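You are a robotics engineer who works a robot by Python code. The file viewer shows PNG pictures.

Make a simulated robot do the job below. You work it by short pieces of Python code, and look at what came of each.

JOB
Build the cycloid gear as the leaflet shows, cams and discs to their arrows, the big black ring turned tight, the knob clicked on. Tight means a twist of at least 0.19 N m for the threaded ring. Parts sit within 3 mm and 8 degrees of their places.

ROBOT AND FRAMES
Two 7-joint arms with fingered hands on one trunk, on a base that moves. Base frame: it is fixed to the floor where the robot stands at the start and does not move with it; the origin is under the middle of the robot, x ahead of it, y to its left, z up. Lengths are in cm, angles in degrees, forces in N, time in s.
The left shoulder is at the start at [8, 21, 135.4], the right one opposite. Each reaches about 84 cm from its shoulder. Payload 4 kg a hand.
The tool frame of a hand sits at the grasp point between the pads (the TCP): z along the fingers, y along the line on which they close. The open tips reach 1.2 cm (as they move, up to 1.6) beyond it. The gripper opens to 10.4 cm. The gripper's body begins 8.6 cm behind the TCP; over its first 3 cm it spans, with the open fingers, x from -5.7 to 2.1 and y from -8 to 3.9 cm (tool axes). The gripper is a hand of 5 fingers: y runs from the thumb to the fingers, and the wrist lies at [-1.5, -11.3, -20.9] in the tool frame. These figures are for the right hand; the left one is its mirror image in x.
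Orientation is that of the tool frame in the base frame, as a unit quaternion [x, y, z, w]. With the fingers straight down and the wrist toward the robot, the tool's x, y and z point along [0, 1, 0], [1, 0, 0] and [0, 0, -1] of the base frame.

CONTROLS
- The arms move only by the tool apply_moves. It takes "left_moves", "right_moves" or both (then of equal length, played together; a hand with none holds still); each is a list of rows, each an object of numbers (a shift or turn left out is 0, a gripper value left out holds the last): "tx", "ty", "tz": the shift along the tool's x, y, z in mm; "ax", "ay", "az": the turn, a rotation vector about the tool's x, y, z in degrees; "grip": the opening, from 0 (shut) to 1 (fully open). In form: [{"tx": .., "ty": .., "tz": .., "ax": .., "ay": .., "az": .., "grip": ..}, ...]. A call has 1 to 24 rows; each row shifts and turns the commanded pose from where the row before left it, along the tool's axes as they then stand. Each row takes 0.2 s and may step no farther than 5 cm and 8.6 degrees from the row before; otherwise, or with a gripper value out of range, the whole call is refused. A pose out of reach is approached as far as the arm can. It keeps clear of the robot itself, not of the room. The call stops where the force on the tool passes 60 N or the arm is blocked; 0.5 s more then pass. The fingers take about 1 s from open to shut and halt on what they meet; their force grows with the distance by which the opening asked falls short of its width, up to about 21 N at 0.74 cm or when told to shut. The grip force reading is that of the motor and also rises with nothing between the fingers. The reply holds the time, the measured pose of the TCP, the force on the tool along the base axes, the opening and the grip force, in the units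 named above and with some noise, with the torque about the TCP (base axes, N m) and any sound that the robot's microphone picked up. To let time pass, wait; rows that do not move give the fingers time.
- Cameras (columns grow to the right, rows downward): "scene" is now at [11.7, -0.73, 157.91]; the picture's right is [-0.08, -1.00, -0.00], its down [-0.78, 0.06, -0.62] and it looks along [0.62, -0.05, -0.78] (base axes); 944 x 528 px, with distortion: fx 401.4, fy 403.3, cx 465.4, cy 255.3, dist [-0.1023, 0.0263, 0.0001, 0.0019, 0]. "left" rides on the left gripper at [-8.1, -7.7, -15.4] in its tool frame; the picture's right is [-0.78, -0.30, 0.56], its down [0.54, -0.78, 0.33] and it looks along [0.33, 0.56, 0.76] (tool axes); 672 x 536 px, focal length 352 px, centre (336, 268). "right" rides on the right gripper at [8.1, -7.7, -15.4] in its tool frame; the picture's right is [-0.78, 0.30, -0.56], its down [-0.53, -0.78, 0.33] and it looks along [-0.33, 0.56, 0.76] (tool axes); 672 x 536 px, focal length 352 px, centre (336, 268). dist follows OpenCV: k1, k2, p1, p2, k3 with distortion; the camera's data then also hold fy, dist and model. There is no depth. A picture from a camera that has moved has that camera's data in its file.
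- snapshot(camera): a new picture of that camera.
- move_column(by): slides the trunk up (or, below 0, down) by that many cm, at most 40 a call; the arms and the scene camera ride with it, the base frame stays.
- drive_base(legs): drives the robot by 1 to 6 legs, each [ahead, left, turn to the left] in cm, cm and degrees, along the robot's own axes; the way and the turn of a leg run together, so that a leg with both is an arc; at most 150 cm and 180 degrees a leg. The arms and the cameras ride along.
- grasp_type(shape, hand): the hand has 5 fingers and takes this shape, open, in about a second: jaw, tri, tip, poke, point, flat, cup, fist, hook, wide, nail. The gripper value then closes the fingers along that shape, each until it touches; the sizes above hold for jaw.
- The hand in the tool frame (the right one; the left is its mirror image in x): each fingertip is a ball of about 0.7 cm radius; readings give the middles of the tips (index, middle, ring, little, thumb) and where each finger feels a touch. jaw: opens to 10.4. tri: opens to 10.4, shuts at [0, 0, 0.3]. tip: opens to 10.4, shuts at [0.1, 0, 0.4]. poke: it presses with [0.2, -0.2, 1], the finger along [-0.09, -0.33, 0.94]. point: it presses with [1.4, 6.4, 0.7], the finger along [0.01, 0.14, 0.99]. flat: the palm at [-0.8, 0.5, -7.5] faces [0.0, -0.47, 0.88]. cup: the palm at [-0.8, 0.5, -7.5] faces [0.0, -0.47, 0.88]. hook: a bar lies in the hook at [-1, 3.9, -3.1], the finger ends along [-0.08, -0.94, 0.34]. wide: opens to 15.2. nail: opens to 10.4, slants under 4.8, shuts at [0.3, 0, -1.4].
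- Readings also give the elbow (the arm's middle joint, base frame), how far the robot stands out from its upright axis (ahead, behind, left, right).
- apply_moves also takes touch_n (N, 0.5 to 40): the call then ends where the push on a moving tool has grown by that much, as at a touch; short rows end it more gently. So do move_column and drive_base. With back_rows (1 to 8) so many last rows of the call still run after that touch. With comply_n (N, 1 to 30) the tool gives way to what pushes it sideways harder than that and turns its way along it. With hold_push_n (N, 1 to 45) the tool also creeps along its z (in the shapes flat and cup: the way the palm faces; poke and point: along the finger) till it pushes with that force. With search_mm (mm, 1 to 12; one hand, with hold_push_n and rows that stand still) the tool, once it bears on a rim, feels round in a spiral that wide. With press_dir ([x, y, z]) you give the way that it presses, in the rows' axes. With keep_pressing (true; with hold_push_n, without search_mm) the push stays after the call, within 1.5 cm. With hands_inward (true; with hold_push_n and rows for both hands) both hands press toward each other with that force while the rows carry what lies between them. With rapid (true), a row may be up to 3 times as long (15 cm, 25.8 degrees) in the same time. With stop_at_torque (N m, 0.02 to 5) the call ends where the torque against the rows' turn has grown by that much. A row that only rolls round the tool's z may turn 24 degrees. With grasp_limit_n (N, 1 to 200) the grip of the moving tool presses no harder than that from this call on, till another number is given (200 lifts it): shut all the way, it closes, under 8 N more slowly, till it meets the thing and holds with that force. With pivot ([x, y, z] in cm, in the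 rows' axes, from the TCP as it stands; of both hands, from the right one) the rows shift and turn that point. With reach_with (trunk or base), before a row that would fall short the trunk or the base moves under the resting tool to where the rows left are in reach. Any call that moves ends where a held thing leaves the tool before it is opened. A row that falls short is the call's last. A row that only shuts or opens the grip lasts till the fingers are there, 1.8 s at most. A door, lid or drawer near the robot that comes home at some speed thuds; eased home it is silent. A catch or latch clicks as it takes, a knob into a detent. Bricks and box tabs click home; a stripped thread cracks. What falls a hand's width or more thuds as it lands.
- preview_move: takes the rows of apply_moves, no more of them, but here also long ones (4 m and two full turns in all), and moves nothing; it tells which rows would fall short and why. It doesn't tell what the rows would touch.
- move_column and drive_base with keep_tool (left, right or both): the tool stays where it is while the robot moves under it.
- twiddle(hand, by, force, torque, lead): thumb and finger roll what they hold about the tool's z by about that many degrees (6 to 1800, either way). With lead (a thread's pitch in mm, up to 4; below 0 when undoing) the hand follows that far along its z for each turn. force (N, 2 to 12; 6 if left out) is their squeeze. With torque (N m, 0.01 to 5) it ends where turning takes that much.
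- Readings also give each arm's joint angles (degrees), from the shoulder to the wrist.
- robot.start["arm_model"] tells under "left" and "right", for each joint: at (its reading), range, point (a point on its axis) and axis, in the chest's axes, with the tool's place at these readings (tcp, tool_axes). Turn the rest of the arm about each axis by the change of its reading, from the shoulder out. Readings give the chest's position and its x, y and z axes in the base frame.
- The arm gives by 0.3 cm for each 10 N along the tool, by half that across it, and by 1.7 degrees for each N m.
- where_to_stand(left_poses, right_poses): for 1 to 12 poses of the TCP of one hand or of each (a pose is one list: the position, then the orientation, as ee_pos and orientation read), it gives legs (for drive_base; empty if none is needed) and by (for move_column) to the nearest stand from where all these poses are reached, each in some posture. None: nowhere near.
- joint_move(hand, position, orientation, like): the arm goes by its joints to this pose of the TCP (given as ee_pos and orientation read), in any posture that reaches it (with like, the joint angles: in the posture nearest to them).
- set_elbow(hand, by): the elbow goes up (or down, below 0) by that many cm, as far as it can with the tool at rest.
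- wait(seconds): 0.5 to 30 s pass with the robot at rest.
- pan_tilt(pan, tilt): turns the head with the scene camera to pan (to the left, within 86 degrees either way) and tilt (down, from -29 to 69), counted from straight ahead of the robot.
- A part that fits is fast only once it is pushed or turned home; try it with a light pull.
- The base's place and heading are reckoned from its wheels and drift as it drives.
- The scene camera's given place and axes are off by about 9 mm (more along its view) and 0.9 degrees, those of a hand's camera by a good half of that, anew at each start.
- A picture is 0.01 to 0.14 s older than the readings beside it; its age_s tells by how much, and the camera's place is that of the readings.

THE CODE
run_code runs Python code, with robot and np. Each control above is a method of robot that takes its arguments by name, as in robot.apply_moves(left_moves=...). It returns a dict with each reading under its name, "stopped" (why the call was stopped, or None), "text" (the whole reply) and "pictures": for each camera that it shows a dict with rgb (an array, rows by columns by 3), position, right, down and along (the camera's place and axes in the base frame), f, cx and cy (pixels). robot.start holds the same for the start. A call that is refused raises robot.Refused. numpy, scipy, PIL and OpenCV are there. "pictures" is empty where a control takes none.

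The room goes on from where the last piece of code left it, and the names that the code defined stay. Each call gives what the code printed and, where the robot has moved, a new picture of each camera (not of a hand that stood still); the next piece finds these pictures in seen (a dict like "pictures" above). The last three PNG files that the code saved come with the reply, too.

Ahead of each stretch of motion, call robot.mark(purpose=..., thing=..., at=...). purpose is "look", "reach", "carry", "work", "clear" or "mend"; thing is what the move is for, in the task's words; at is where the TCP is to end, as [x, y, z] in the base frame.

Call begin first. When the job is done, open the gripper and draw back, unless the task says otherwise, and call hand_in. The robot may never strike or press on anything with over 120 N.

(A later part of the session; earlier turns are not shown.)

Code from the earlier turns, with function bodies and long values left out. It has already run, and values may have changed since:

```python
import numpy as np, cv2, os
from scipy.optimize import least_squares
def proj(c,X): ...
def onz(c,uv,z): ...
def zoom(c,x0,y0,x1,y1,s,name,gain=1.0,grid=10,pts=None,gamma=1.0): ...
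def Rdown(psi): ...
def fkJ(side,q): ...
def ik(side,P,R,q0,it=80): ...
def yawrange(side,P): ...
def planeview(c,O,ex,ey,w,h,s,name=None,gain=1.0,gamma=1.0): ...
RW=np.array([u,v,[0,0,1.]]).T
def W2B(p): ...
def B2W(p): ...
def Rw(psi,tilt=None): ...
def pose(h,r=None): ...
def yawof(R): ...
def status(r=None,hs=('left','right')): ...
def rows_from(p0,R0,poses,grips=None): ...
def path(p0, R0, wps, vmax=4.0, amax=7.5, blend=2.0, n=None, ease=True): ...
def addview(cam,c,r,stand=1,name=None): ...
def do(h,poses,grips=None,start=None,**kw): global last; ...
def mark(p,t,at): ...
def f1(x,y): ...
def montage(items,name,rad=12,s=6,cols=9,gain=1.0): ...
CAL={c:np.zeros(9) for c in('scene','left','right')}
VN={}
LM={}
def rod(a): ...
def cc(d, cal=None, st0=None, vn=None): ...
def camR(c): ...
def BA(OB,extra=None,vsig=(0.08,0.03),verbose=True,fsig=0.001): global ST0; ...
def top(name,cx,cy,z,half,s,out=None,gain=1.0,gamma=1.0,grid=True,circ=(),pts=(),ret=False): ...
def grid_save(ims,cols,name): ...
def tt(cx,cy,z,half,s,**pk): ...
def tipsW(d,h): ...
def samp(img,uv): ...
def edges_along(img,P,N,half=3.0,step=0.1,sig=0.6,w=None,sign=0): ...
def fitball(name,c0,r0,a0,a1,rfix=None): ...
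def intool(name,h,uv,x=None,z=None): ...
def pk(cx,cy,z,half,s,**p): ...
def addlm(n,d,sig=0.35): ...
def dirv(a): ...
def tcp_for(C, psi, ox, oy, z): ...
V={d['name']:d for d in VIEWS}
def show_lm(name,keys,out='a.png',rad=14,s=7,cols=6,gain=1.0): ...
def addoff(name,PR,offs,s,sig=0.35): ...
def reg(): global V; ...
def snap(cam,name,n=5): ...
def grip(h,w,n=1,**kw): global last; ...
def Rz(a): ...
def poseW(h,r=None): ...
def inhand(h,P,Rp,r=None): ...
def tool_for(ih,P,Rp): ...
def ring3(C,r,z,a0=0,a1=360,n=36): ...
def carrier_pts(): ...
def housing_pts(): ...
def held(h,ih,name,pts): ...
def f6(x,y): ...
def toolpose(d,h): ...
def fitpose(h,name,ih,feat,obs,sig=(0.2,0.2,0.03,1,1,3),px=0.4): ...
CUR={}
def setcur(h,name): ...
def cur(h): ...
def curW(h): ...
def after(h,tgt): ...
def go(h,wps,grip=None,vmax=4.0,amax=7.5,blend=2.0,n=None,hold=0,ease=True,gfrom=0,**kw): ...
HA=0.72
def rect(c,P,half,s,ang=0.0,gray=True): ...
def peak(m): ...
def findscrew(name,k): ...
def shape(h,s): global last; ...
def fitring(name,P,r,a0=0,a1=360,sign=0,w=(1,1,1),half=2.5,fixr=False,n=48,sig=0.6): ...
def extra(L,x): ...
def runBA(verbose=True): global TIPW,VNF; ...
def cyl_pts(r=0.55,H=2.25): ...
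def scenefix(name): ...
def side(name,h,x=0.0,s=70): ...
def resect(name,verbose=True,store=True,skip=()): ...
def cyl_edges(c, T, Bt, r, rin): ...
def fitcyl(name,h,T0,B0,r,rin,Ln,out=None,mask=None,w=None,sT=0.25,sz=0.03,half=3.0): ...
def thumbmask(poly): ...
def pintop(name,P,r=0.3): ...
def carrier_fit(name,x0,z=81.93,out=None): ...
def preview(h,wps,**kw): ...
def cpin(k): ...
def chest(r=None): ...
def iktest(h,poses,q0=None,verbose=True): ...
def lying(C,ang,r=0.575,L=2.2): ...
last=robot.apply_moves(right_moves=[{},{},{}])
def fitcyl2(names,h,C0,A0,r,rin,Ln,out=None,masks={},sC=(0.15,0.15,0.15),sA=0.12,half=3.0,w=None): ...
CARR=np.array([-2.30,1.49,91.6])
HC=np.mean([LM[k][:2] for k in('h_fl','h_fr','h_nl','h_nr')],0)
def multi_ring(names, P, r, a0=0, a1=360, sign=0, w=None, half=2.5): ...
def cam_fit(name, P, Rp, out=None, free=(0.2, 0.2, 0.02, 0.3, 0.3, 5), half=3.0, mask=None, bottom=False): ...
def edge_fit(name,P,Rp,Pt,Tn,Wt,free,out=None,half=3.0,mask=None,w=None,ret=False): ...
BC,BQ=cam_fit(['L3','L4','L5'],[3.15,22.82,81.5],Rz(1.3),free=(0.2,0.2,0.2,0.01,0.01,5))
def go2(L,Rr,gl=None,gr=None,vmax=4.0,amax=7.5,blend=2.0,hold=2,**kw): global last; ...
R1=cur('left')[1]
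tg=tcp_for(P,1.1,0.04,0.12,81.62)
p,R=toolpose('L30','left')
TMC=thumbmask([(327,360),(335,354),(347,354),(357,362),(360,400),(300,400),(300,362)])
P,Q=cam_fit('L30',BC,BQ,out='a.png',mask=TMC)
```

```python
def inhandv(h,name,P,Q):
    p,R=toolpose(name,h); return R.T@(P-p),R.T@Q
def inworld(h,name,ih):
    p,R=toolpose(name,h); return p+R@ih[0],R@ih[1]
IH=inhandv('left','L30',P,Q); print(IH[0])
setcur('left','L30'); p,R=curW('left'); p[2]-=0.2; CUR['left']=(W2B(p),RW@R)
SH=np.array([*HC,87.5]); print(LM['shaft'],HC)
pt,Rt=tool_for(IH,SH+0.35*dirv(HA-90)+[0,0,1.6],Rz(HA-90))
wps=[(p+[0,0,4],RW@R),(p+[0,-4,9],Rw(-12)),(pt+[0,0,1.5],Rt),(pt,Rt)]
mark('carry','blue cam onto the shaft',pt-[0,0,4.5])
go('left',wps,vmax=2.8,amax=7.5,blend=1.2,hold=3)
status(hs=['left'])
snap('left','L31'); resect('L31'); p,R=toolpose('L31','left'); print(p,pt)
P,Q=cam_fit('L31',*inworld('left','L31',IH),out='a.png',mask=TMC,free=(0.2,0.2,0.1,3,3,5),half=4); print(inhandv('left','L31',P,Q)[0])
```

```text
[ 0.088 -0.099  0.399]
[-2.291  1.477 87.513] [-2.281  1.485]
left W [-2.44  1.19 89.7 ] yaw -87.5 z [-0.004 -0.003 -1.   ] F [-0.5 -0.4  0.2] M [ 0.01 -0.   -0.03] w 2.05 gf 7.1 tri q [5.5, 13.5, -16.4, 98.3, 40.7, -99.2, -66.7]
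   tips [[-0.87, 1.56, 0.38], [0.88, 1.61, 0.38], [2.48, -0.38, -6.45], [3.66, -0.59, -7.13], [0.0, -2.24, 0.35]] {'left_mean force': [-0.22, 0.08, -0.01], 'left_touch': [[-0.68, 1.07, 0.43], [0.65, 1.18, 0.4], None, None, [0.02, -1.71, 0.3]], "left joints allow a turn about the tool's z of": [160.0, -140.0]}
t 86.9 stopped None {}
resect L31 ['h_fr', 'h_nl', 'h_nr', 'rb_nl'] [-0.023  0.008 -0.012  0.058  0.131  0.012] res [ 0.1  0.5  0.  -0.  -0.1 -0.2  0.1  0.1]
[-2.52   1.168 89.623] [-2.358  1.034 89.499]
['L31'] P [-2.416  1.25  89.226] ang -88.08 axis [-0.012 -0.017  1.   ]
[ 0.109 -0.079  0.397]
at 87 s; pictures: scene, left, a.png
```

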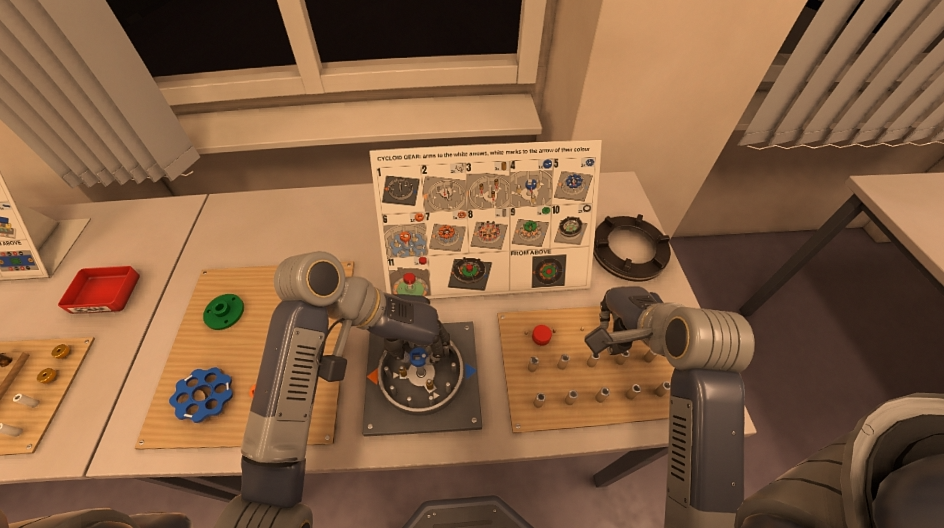

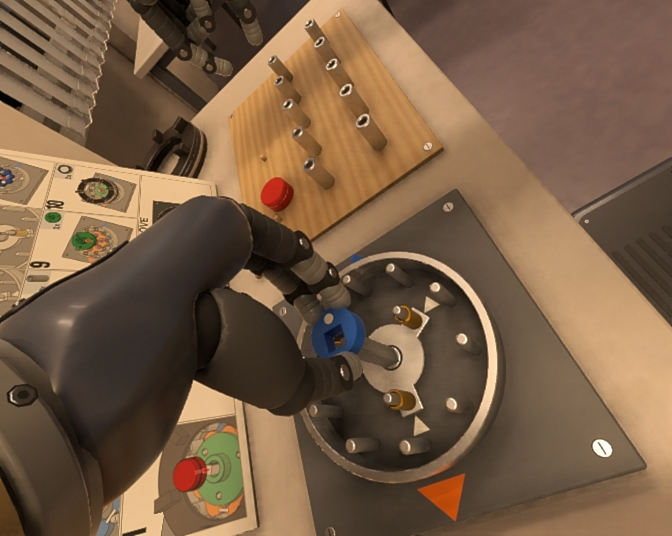

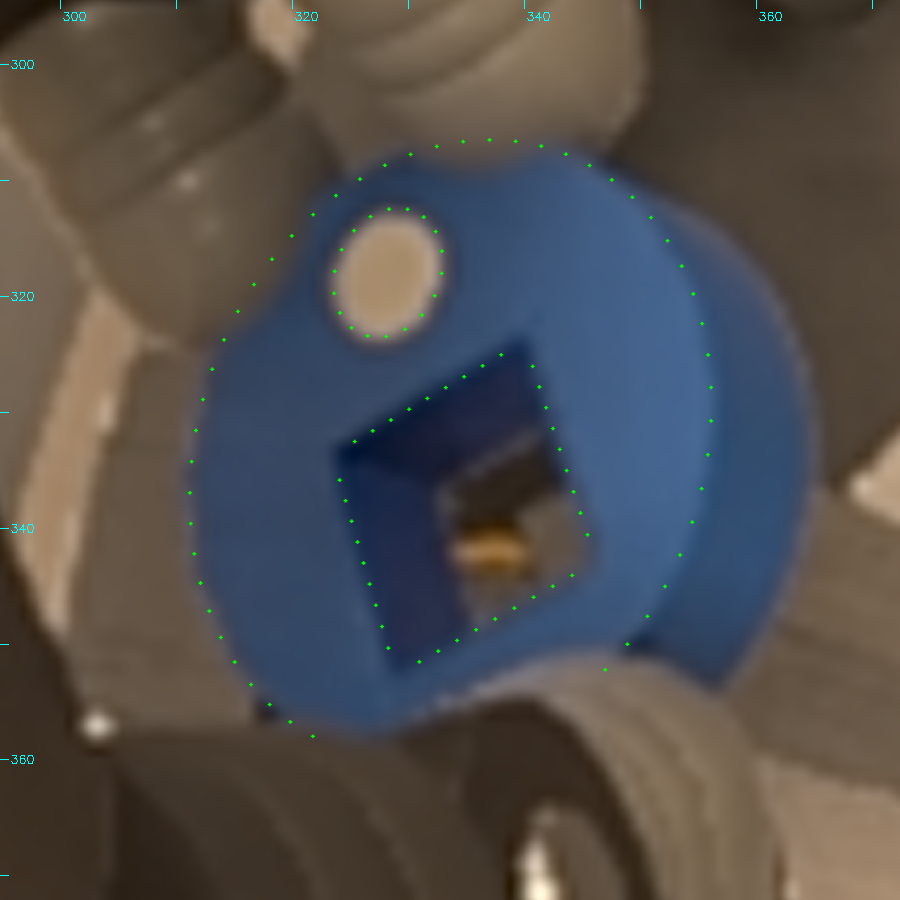

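```python
IH=inhandv('left','L31',P,Q)
runBA(False); HC=np.mean([LM[k][:2] for k in('h_fl','h_fr','h_nl','h_nr')],0); print(HC,LM['shaft'],LM['h_fl']); print(CAL['left'],VN['L31'])
P,Q=cam_fit('L31',*inworld('left','L31',IH),mask=TMC,free=(0.2,0.2,0.03,1,1,5),half=3); IH=inhandv('left','L31',P,Q)
hb=P+Q@[-0.35,0,-1.0]; print('hole bottom',hb,'shift',HC-hb[:2])
c=cc('L31'); print('shaft corner',onz(c,(339.4,338.6),87.5)[0][:2]-HC,'hole corner',onz(c,(332.6,336.2),hb[2])[0][:2]-hb[:2])
sq=np.array([[sx*.54,sy*.54,z] for sx in(-1,1) for sy in(-1,1) for z in(87.5,85,83,82)])@Rz(HA).T+np.r_[HC,0]
zoom(V['L31'],305,300,415,385,10,'a.png',gamma=0.7,pts=proj(c,sq))
grid_save([top(k,*HC,87.5,1.2,180,gamma=0.7) for k in('L9','R15','R17','R26','R27','R28')],3,'b.png')
```

```text
[-2.296  1.468] [-2.307  1.459 87.52 ] [ 6.314 10.265 81.435]
[ 0.347  0.103 -0.234  0.325  0.279 -0.591 -0.     0.047 -0.076] [-0.019  0.006 -0.007  0.037  0.087  0.024]
['L31'] P [-2.432  1.234 89.243] ang -87.89 axis [-0.013 -0.019  1.   ]
hole bottom [-2.432  1.603 88.25 ] shift [ 0.135 -0.135]
shaft corner [ 0.498 -0.532] hole corner [ 0.624 -0.659]
at 87 s; pictures: a.png, b.png
```

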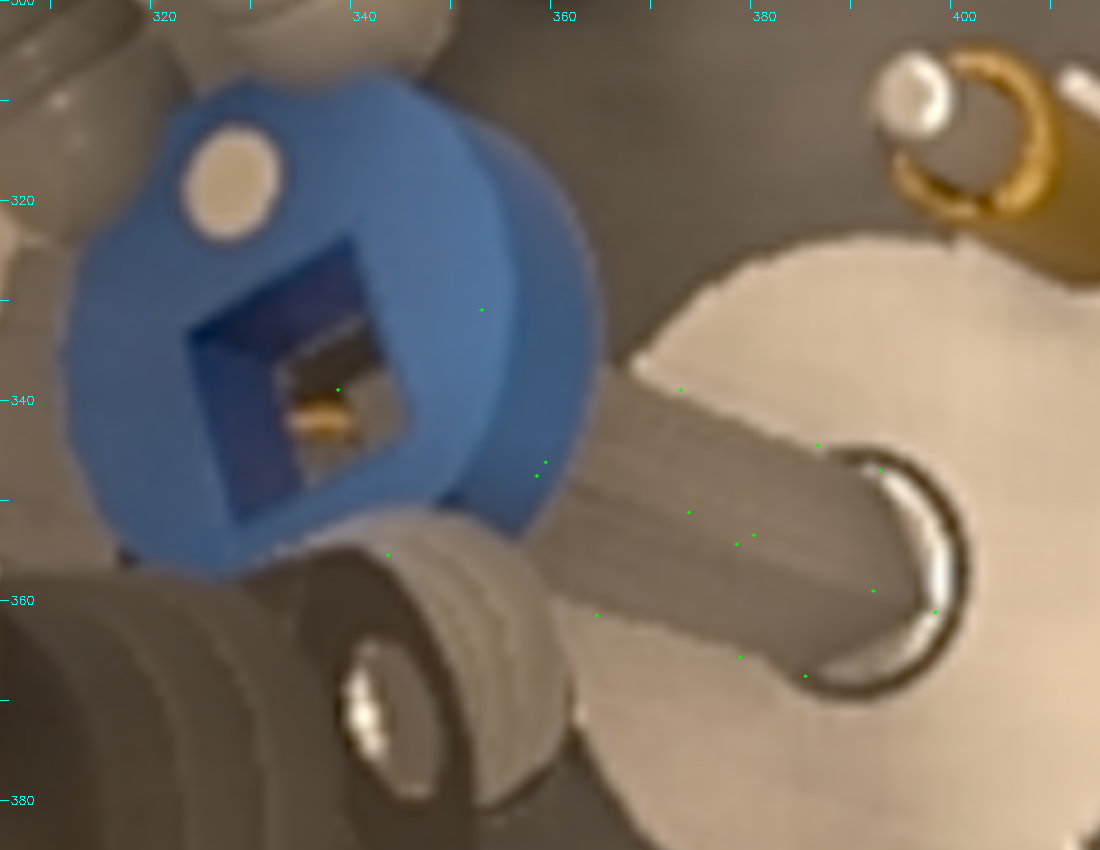

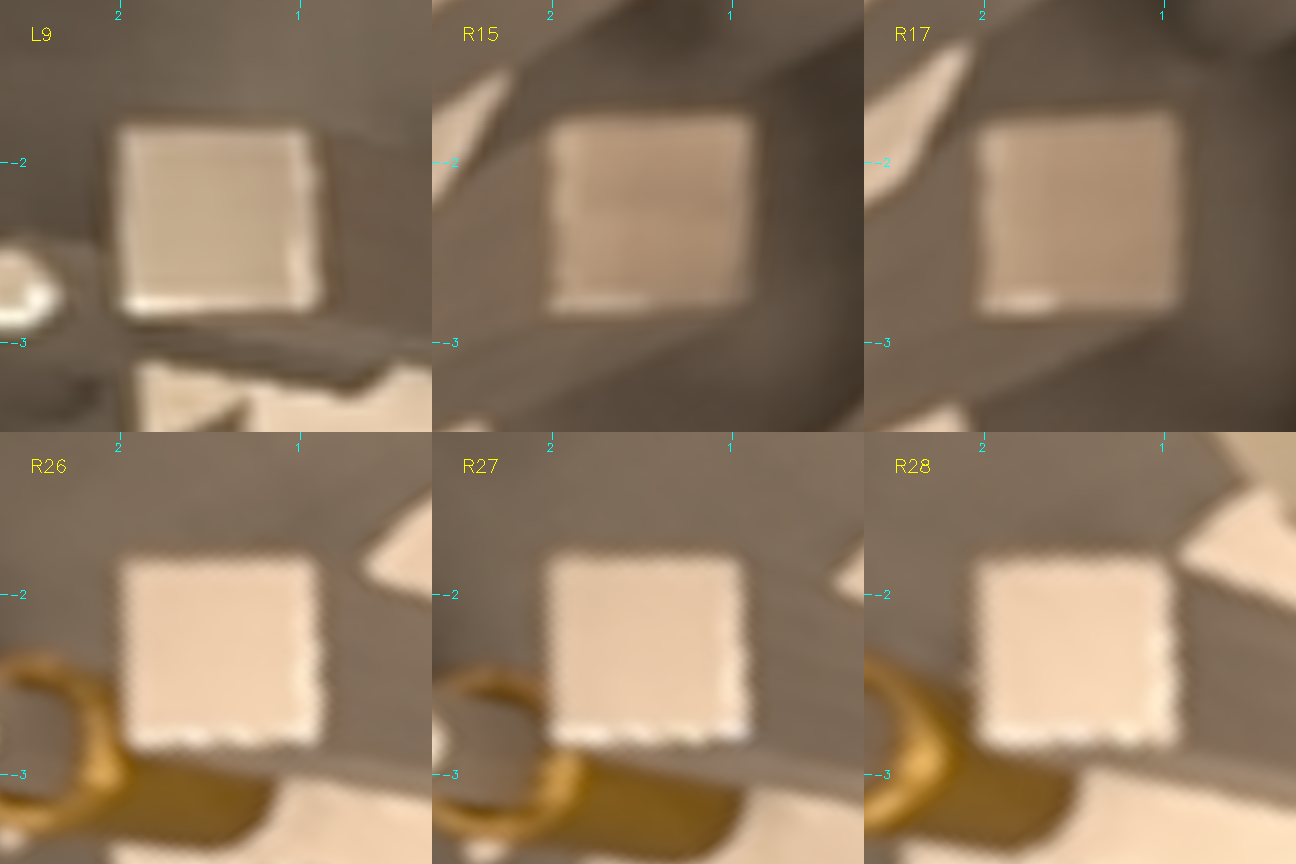

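```python
setcur('left','L31'); p,R=curW('left')
Rn=RW@Rz(-1.3)@R
go('left',[(p+[0.13,-0.10,-0.58],Rn)],n=2,hold=2,ease=False)
status(hs=['left'])
snap('left','L32'); resect('L32')
P,Q=cam_fit('L32',*inworld('left','L32',IH),mask=TMC,free=(0.2,0.2,0.03,1,1,5),half=3)
hb=P+Q@[-0.35,0,-1.0]; print('hole bottom',hb,'shift',HC-hb[:2])
c=cc('L32'); hq=hb+np.array([[sx*.6,sy*.6,0] for sx in(-1,1) for sy in(-1,1)])@Q.T
zoom(V['L32'],305,300,375,370,14,'a.png',gamma=0.7,pts=proj(c,np.vstack([sq,hq])))
```

```text
left W [-2.29  1.07 88.88] yaw -88.5 z [-0.003 -0.004 -1.   ] F [ 0.1  0.1 -0.1] M [ 0.02 -0.02  0.03] w 2.05 gf 7.3 tri q [5.3, 13.7, -16.6, 96.7, 40.8, -98.4, -68.1]
   tips [[-0.87, 1.56, 0.38], [0.88, 1.61, 0.38], [2.48, -0.38, -6.45], [3.66, -0.59, -7.13], [0.0, -2.24, 0.35]] {'left_mean force': [-0.08, 0.12, -0.68], 'left_touch': [[-0.75, 1.11, 0.37], [0.65, 1.23, 0.39], None, None, [0.0, -1.69, 0.32]], "left joints allow a turn about the tool's z of": [160.0, -140.0]}
t 87.8 stopped None {}
resect L32 ['h_fr', 'h_nl', 'h_nr', 'rb_nl'] [ 0.001 -0.018 -0.025 -0.144 -0.074  0.188] res [ 0.1  0.7 -0.1 -0.2 -0.1 -0.1 -0.1 -0.2]
['L32'] P [-2.259  1.084 88.567] ang -88.44 axis [-0.016 -0.02   1.   ]
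hole bottom [-2.253  1.454 87.574] shift [-0.043  0.014]
at 88 s; pictures: scene, left, a.png
```

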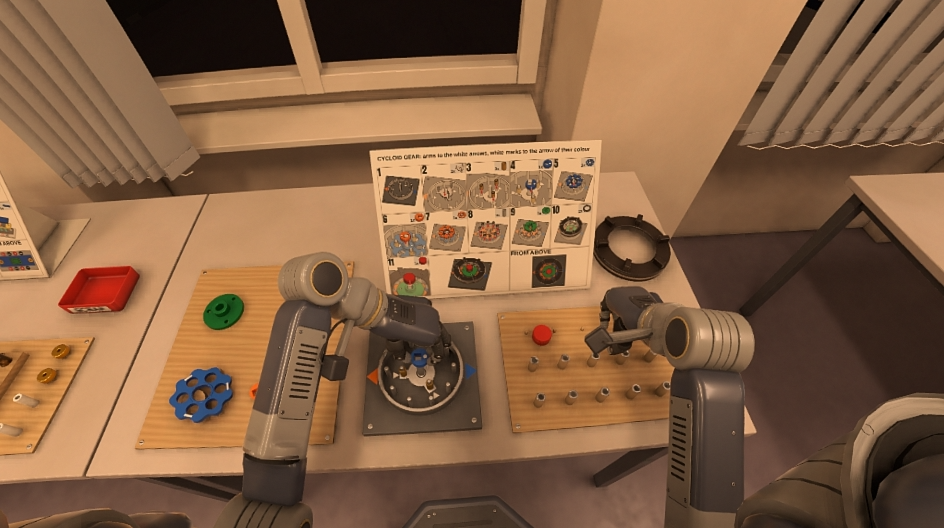

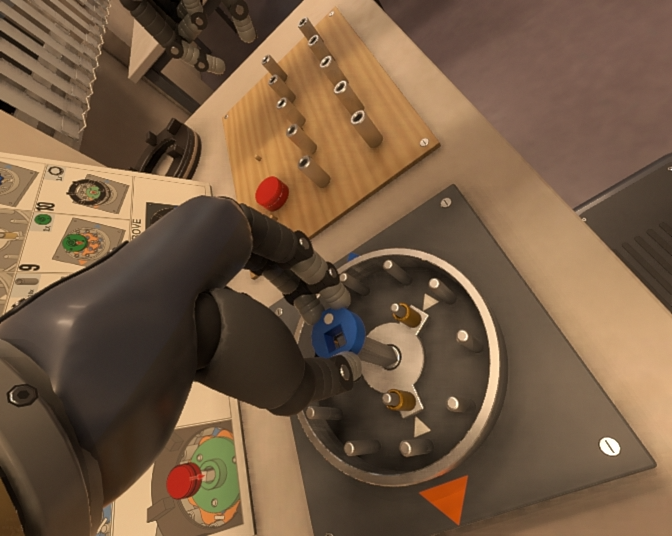

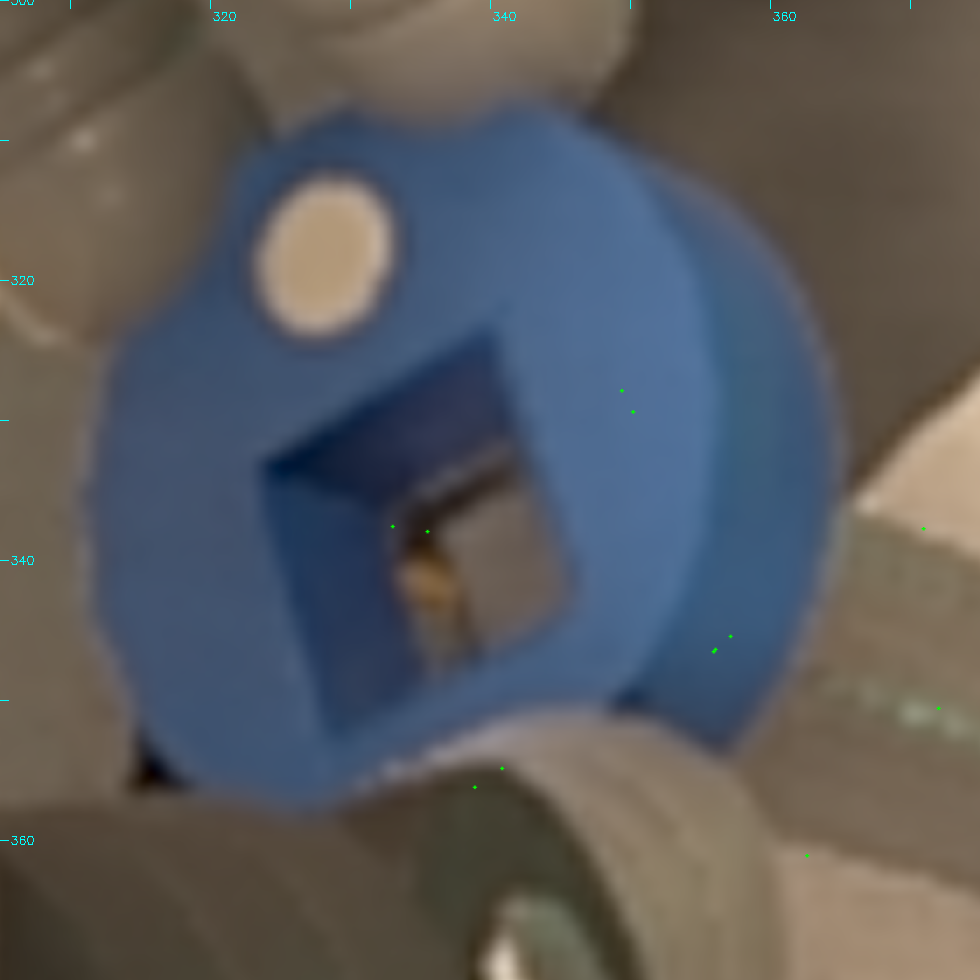

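```python
setcur('left','L32'); p,R=curW('left'); R1=cur('left')[1]
go('left',[(p+[-0.02,0,-0.8],R1)],vmax=0.2,touch_n=3,ease=False)
status(hs=['left'])
if not last['stopped']:
    go('left',[(np.r_[p[:2]+[-0.02,0],85.9],R1)],vmax=0.5,touch_n=4,ease=False)
    status(hs=['left'])
snap('left','L33'); resect('L33')
P,Q=cam_fit('L33',*inworld('left','L33',IH),mask=TMC,free=(0.2,0.2,0.03,1,1,5),half=3)
zoom(V['L33'],270,270,410,400,7,'a.png',gamma=0.7)
```

```text
left W [-2.32  0.98 88.16] yaw -88.5 z [-0.003 -0.004 -1.   ] F [ 0.3  0.6 -0.1] M [ 0.01 -0.04  0.04] w 2.05 gf 6.7 tri q [5.4, 13.1, -16.6, 95.7, 40.5, -97.4, -69.1]
   tips [[-0.87, 1.56, 0.38], [0.88, 1.61, 0.38], [2.48, -0.38, -6.45], [3.66, -0.59, -7.13], [0.0, -2.24, 0.35]] {'left_touch': [[-0.69, 1.07, 0.44], [0.72, 1.24, 0.4], None, None, [-0.03, -1.7, 0.24]], "left joints allow a turn about the tool's z of": [160.0, -140.0]}
t 89.2 stopped None {}
left W [-2.34  0.99 86.13] yaw -88.5 z [-0.003 -0.004 -1.   ] F [ 0.5 -0.6 -1. ] M [-0.   -0.01 -0.01] w 2.05 gf 6.5 tri q [5.6, 11.6, -16.7, 93.1, 39.8, -94.3, -71.9]
   tips [[-0.87, 1.56, 0.38], [0.88, 1.61, 0.38], [2.48, -0.38, -6.45], [3.66, -0.59, -7.13], [0.0, -2.24, 0.35]] {'left_touch': [[-0.68, 1.18, 0.42], [0.69, 1.18, 0.36], None, None, [-0.02, -1.65, 0.25]], "left joints allow a turn about the tool's z of": [150.0, -150.0]}
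t 90.6 stopped None {}
resect L33 ['h_nl', 'h_nr', 'rb_nl'] [-0.005  0.002  0.017 -0.018  0.095  0.099] res [-0.1  0.   0.  -0.   0.2  0.1]
['L33'] P [-2.288  1.107 85.676] ang -87.02 axis [-0.01  -0.022  1.   ]
at 91 s; pictures: scene, left, a.png
```

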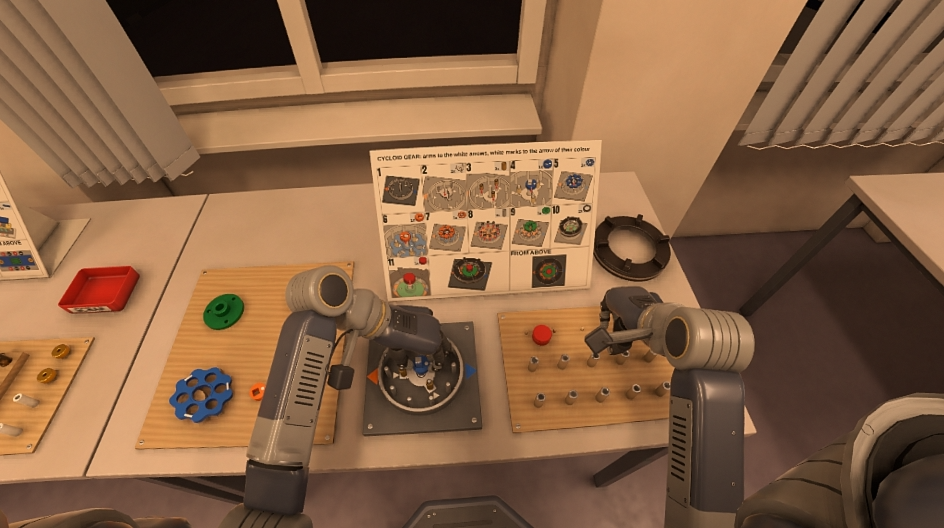

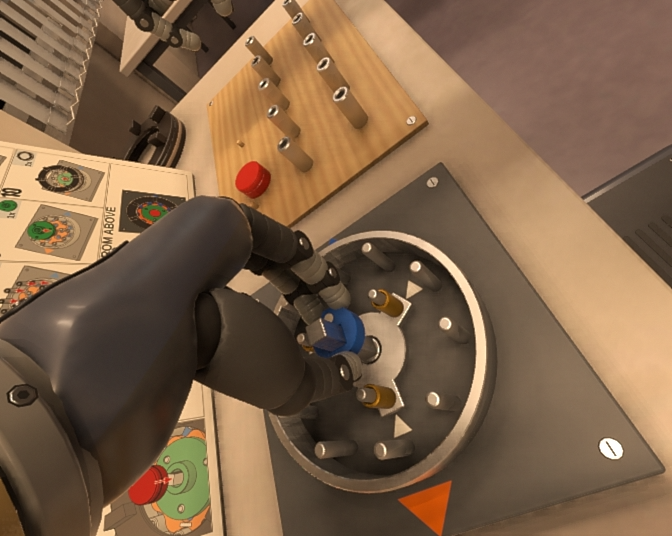

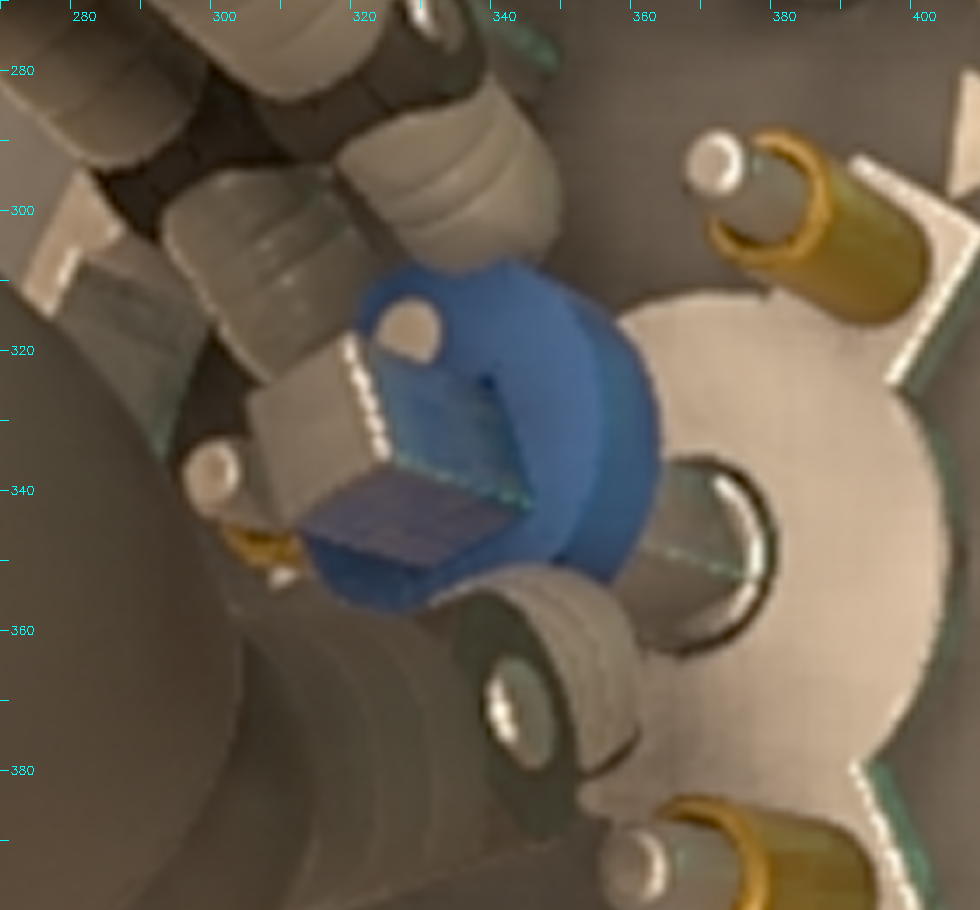

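```python
setcur('left','L33'); p,R=curW('left'); R1=cur('left')[1]
mark('clear','blue cam',p+[0,0,4.5])
grip('left',3.15)
go('left',[(p+[0,0,4.5],R1)],vmax=2.0)
status(hs=['left'])
snap('left','L34'); resect('L34'); snap('scene','S34'); scenefix('S34')
P,Q=cam_fit(['L34','S34'],np.r_[HC,82.93]+0.35*dirv(-89.3),Rz(-89.3),out='a.png',free=(0.1,0.1,0.3,1,1,5),half=3)
print(carrier_fit('L34',CARR))
```

```text
left W [-2.47  1.12 90.59] yaw -88.9 z [-0.003 -0.004 -1.   ] F [-0.3 -0.2  0.1] M [ 0.05 -0.   -0.03] w 2.87 gf 0.0 tri q [5.1, 15.0, -16.4, 98.4, 41.6, -100.9, -66.5]
   tips [[-0.86, 2.26, 0.38], [0.8, 2.26, 0.4], [2.53, -0.72, -5.46], [3.74, -0.85, -6.22], [0.01, -2.37, 0.48]] {"left joints allow a turn about the tool's z of": [160.0, -140.0]}
t 93.3 stopped None {}
resect L34 ['h_fr', 'h_nl', 'h_nr', 'rb_nl'] [-0.002 -0.007 -0.003 -0.069  0.022  0.12 ] res [ 0.1  0.3 -0.2 -0.  -0.  -0.2  0.1 -0. ]
scene shift [-0.07 -0.03]
['L34', 'S34'] P [-2.362  1.18  82.97 ] ang -88.83 axis [-0.001 -0.003  1.   ]
[-2.372  1.493 91.159]
at 93 s; pictures: scene, left, a.png
```

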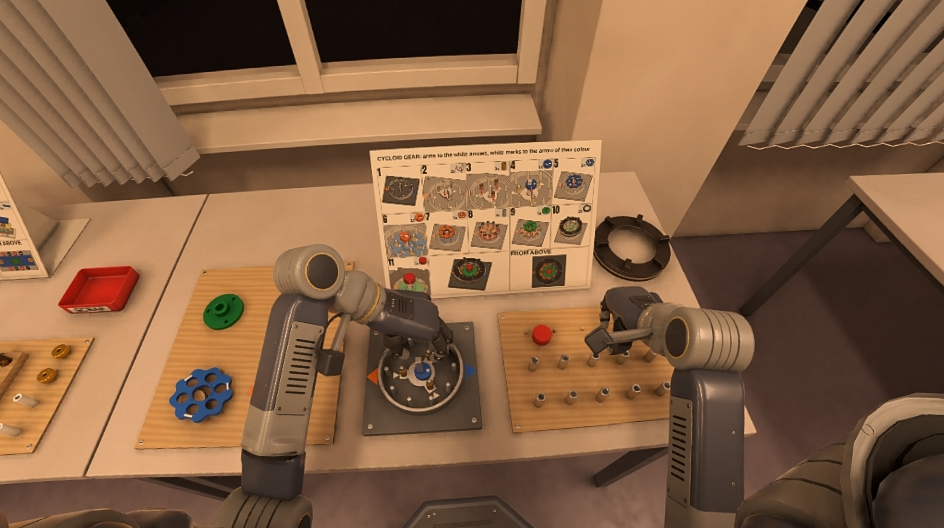

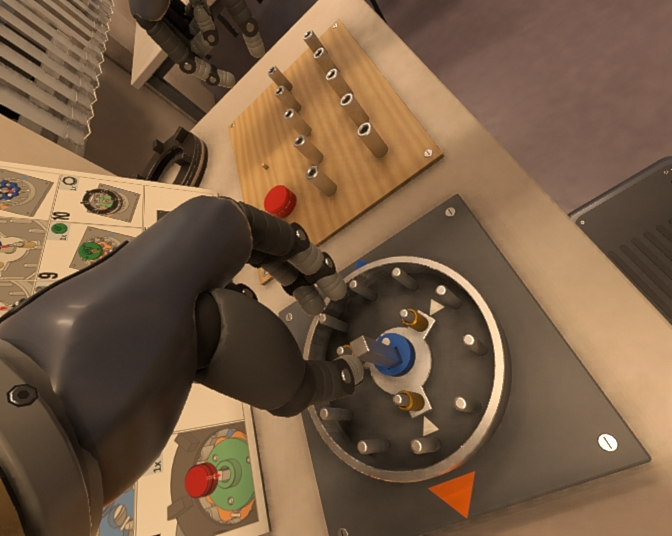

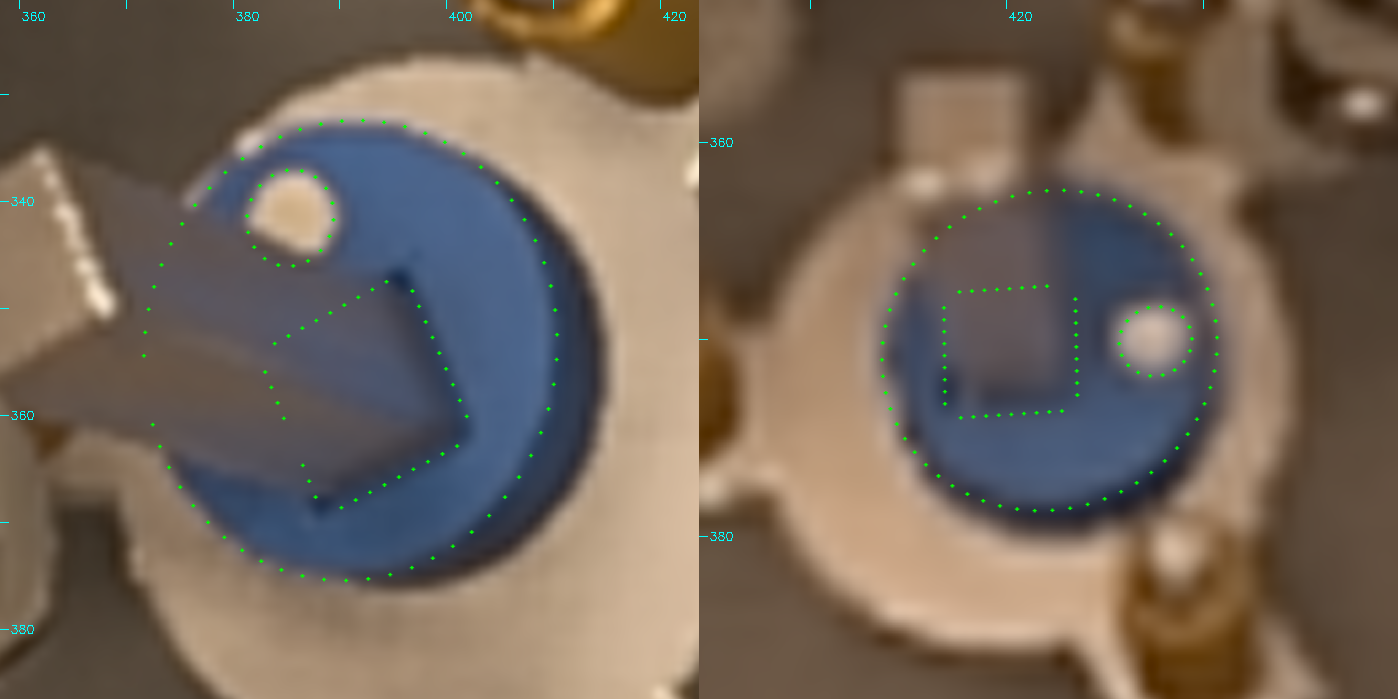

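```python
BCAM=P.copy()
def cyc(off,n=180):
    t=np.linspace(0,2*np.pi,n,endpoint=False); Rr,e=5.8,0.35
    X=np.c_[Rr*np.cos(t)-e*np.cos(10*t),Rr*np.sin(t)-e*np.sin(10*t)]; D=np.c_[-Rr*np.sin(t)+10*e*np.sin(10*t),Rr*np.cos(t)-10*e*np.cos(10*t)]
    D/=np.linalg.norm(D,axis=1)[:,None]; No=np.c_[D[:,1],-D[:,0]]
    return X-off*No,D,No
def disc_model(off=0.85,rh=1.0,rc=1.58,hub=0.1):
    X,D,No=cyc(off); Pt=[np.c_[X,np.zeros(len(X))]]; Tn=[np.c_[D,np.zeros(len(X))]]
    a=np.radians(np.arange(0,360,15))
    for k in range(6):
        Pt.append(3.1*dirv(60*k)+rh*np.c_[np.cos(a),np.sin(a),0*a]); Tn.append(np.c_[-np.sin(a),np.cos(a),0*a])
    a=np.radians(np.arange(0,360,10)); Pt.append(np.c_[rc*np.cos(a),rc*np.sin(a),0*a+hub]); Tn.append(np.c_[-np.sin(a),np.cos(a),0*a])
    Pt=np.vstack(Pt); return Pt,np.vstack(Tn),np.ones(len(Pt))
DM=disc_model()
def disc_fit(name,P,Q,free=(0.3,0.3,0.02,0.1,0.1,5),out=None,half=3,mask=None): return edge_fit(name,P,Q,*DM,free,out,half,mask)
grid_save([top(k,-4.5,41,82.7,6.5,38) for k in('L2','L3','L10','R27','R28','S34')],3,'a.png')
grid_save([top(k,15.3,23.6,82.7,6.5,38) for k in('L3','L4','L10','R21','R27','S34')],3,'b.png')
```

```text
at 93 s; pictures: a.png, b.png
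```

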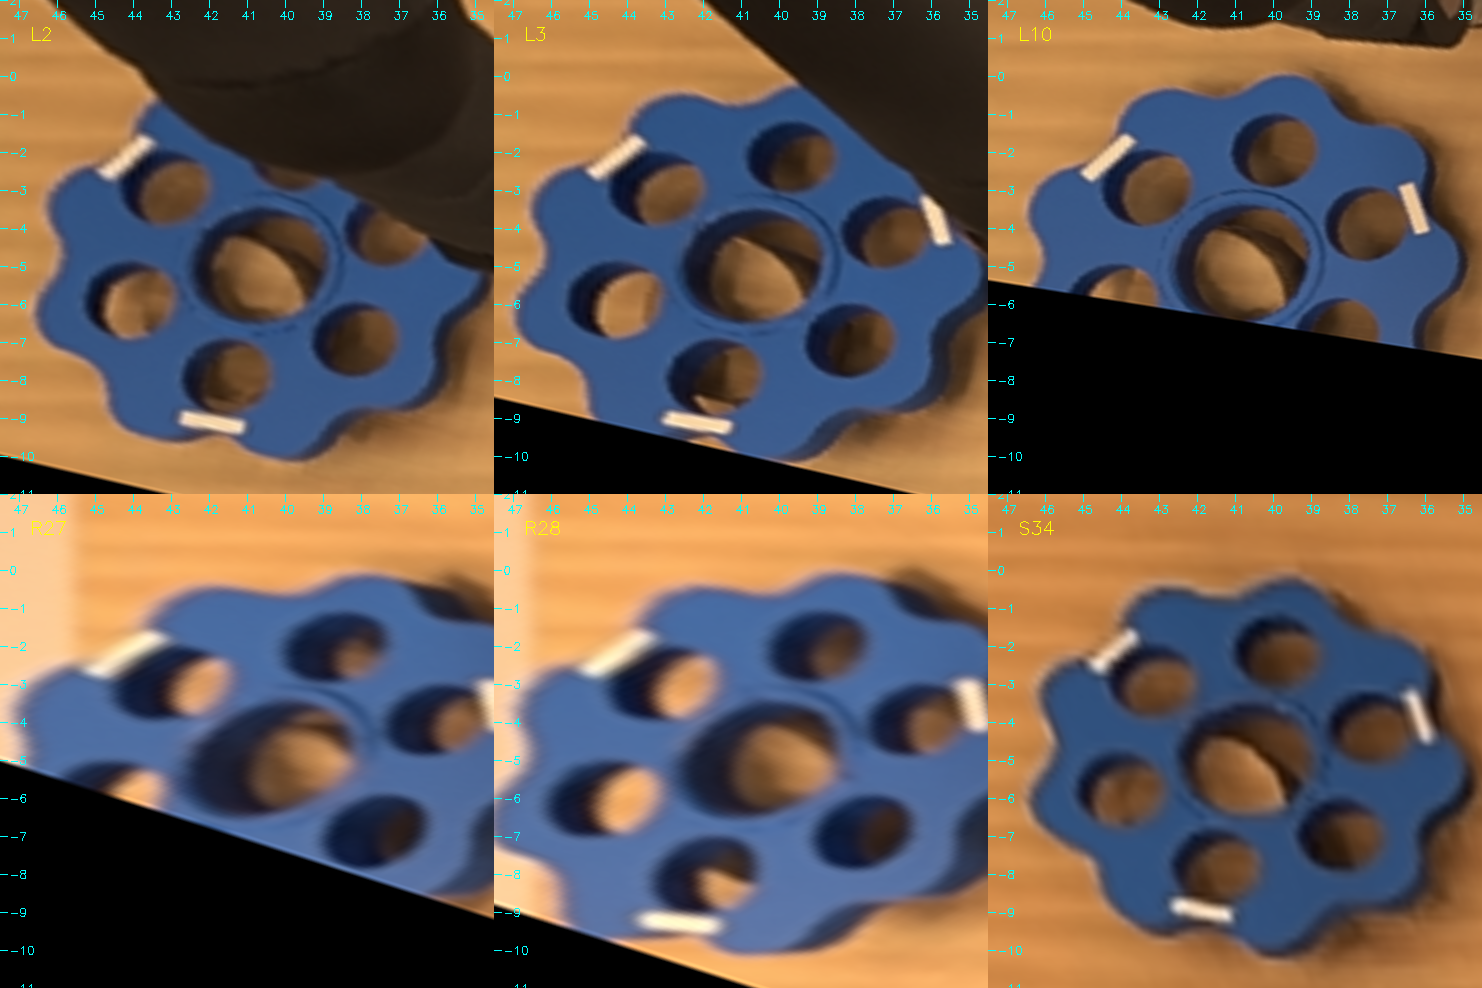

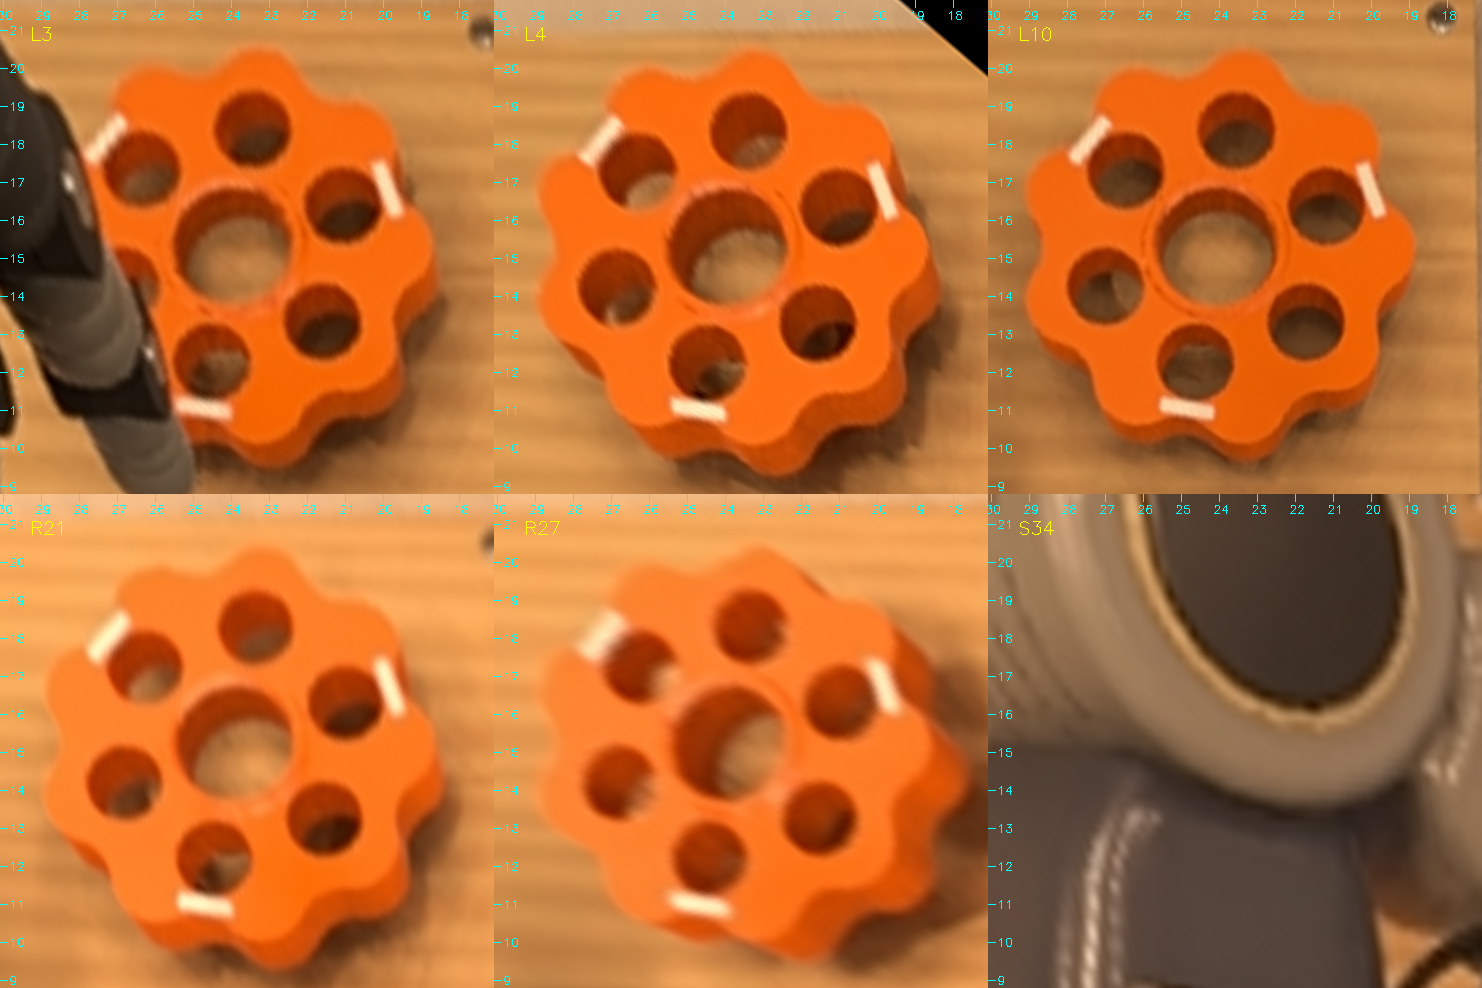

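```python
OD,ODQ=disc_fit(['L4','L10','R21','R27'],[15.35,23.95,82.7],Rz(-70),free=(0.3,0.3,0.3,1,1,5),out='b.png')
BD,BDQ=disc_fit(['L3','L10','R28','S34'],[-4.95,40.7,82.5],rod([10,0,0])@Rz(-73),free=(0.5,0.5,0.5,8,8,5),half=5)
BD,BDQ=disc_fit(['L3','L10','R28','S34'],BD,BDQ,free=(0.5,0.5,0.5,8,8,5),out='a.png',half=3)
print(np.degrees(np.arccos(BDQ[2,2])))
for nm in('L10','L4'):
    print([np.round(fitring(nm,OD+3.1*ODQ@dirv(60*k),1.0,w=None)[1],3) for k in range(6)],fitring(nm,OD+[0,0,0.1],1.58,w=None)[:2])
```

```text
['L4', 'L10', 'R21', 'R27'] P [15.449 24.087 82.538] ang -70.06 axis [0.005 0.001 1.   ]
['L3', 'L10', 'R28', 'S34'] P [-4.912 40.972 82.412] ang -69.59 axis [ 0.139 -0.17   0.976]
['L3', 'L10', 'R28', 'S34'] P [-4.911 40.973 82.411] ang -69.58 axis [ 0.139 -0.171  0.975]
12.71233137638764
[np.float64(1.021), np.float64(1.014), np.float64(1.017), np.float64(1.015), np.float64(1.021), np.float64(1.017)] (array([15.357, 24.116, 82.638]), np.float64(1.5670859021078778))
[np.float64(1.018), np.float64(1.012), np.float64(1.014), np.float64(1.009), np.float64(1.016), np.float64(1.012)] (array([15.386, 24.012, 82.638]), np.float64(1.5418757507066858))
at 93 s; pictures: b.png, a.png
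```

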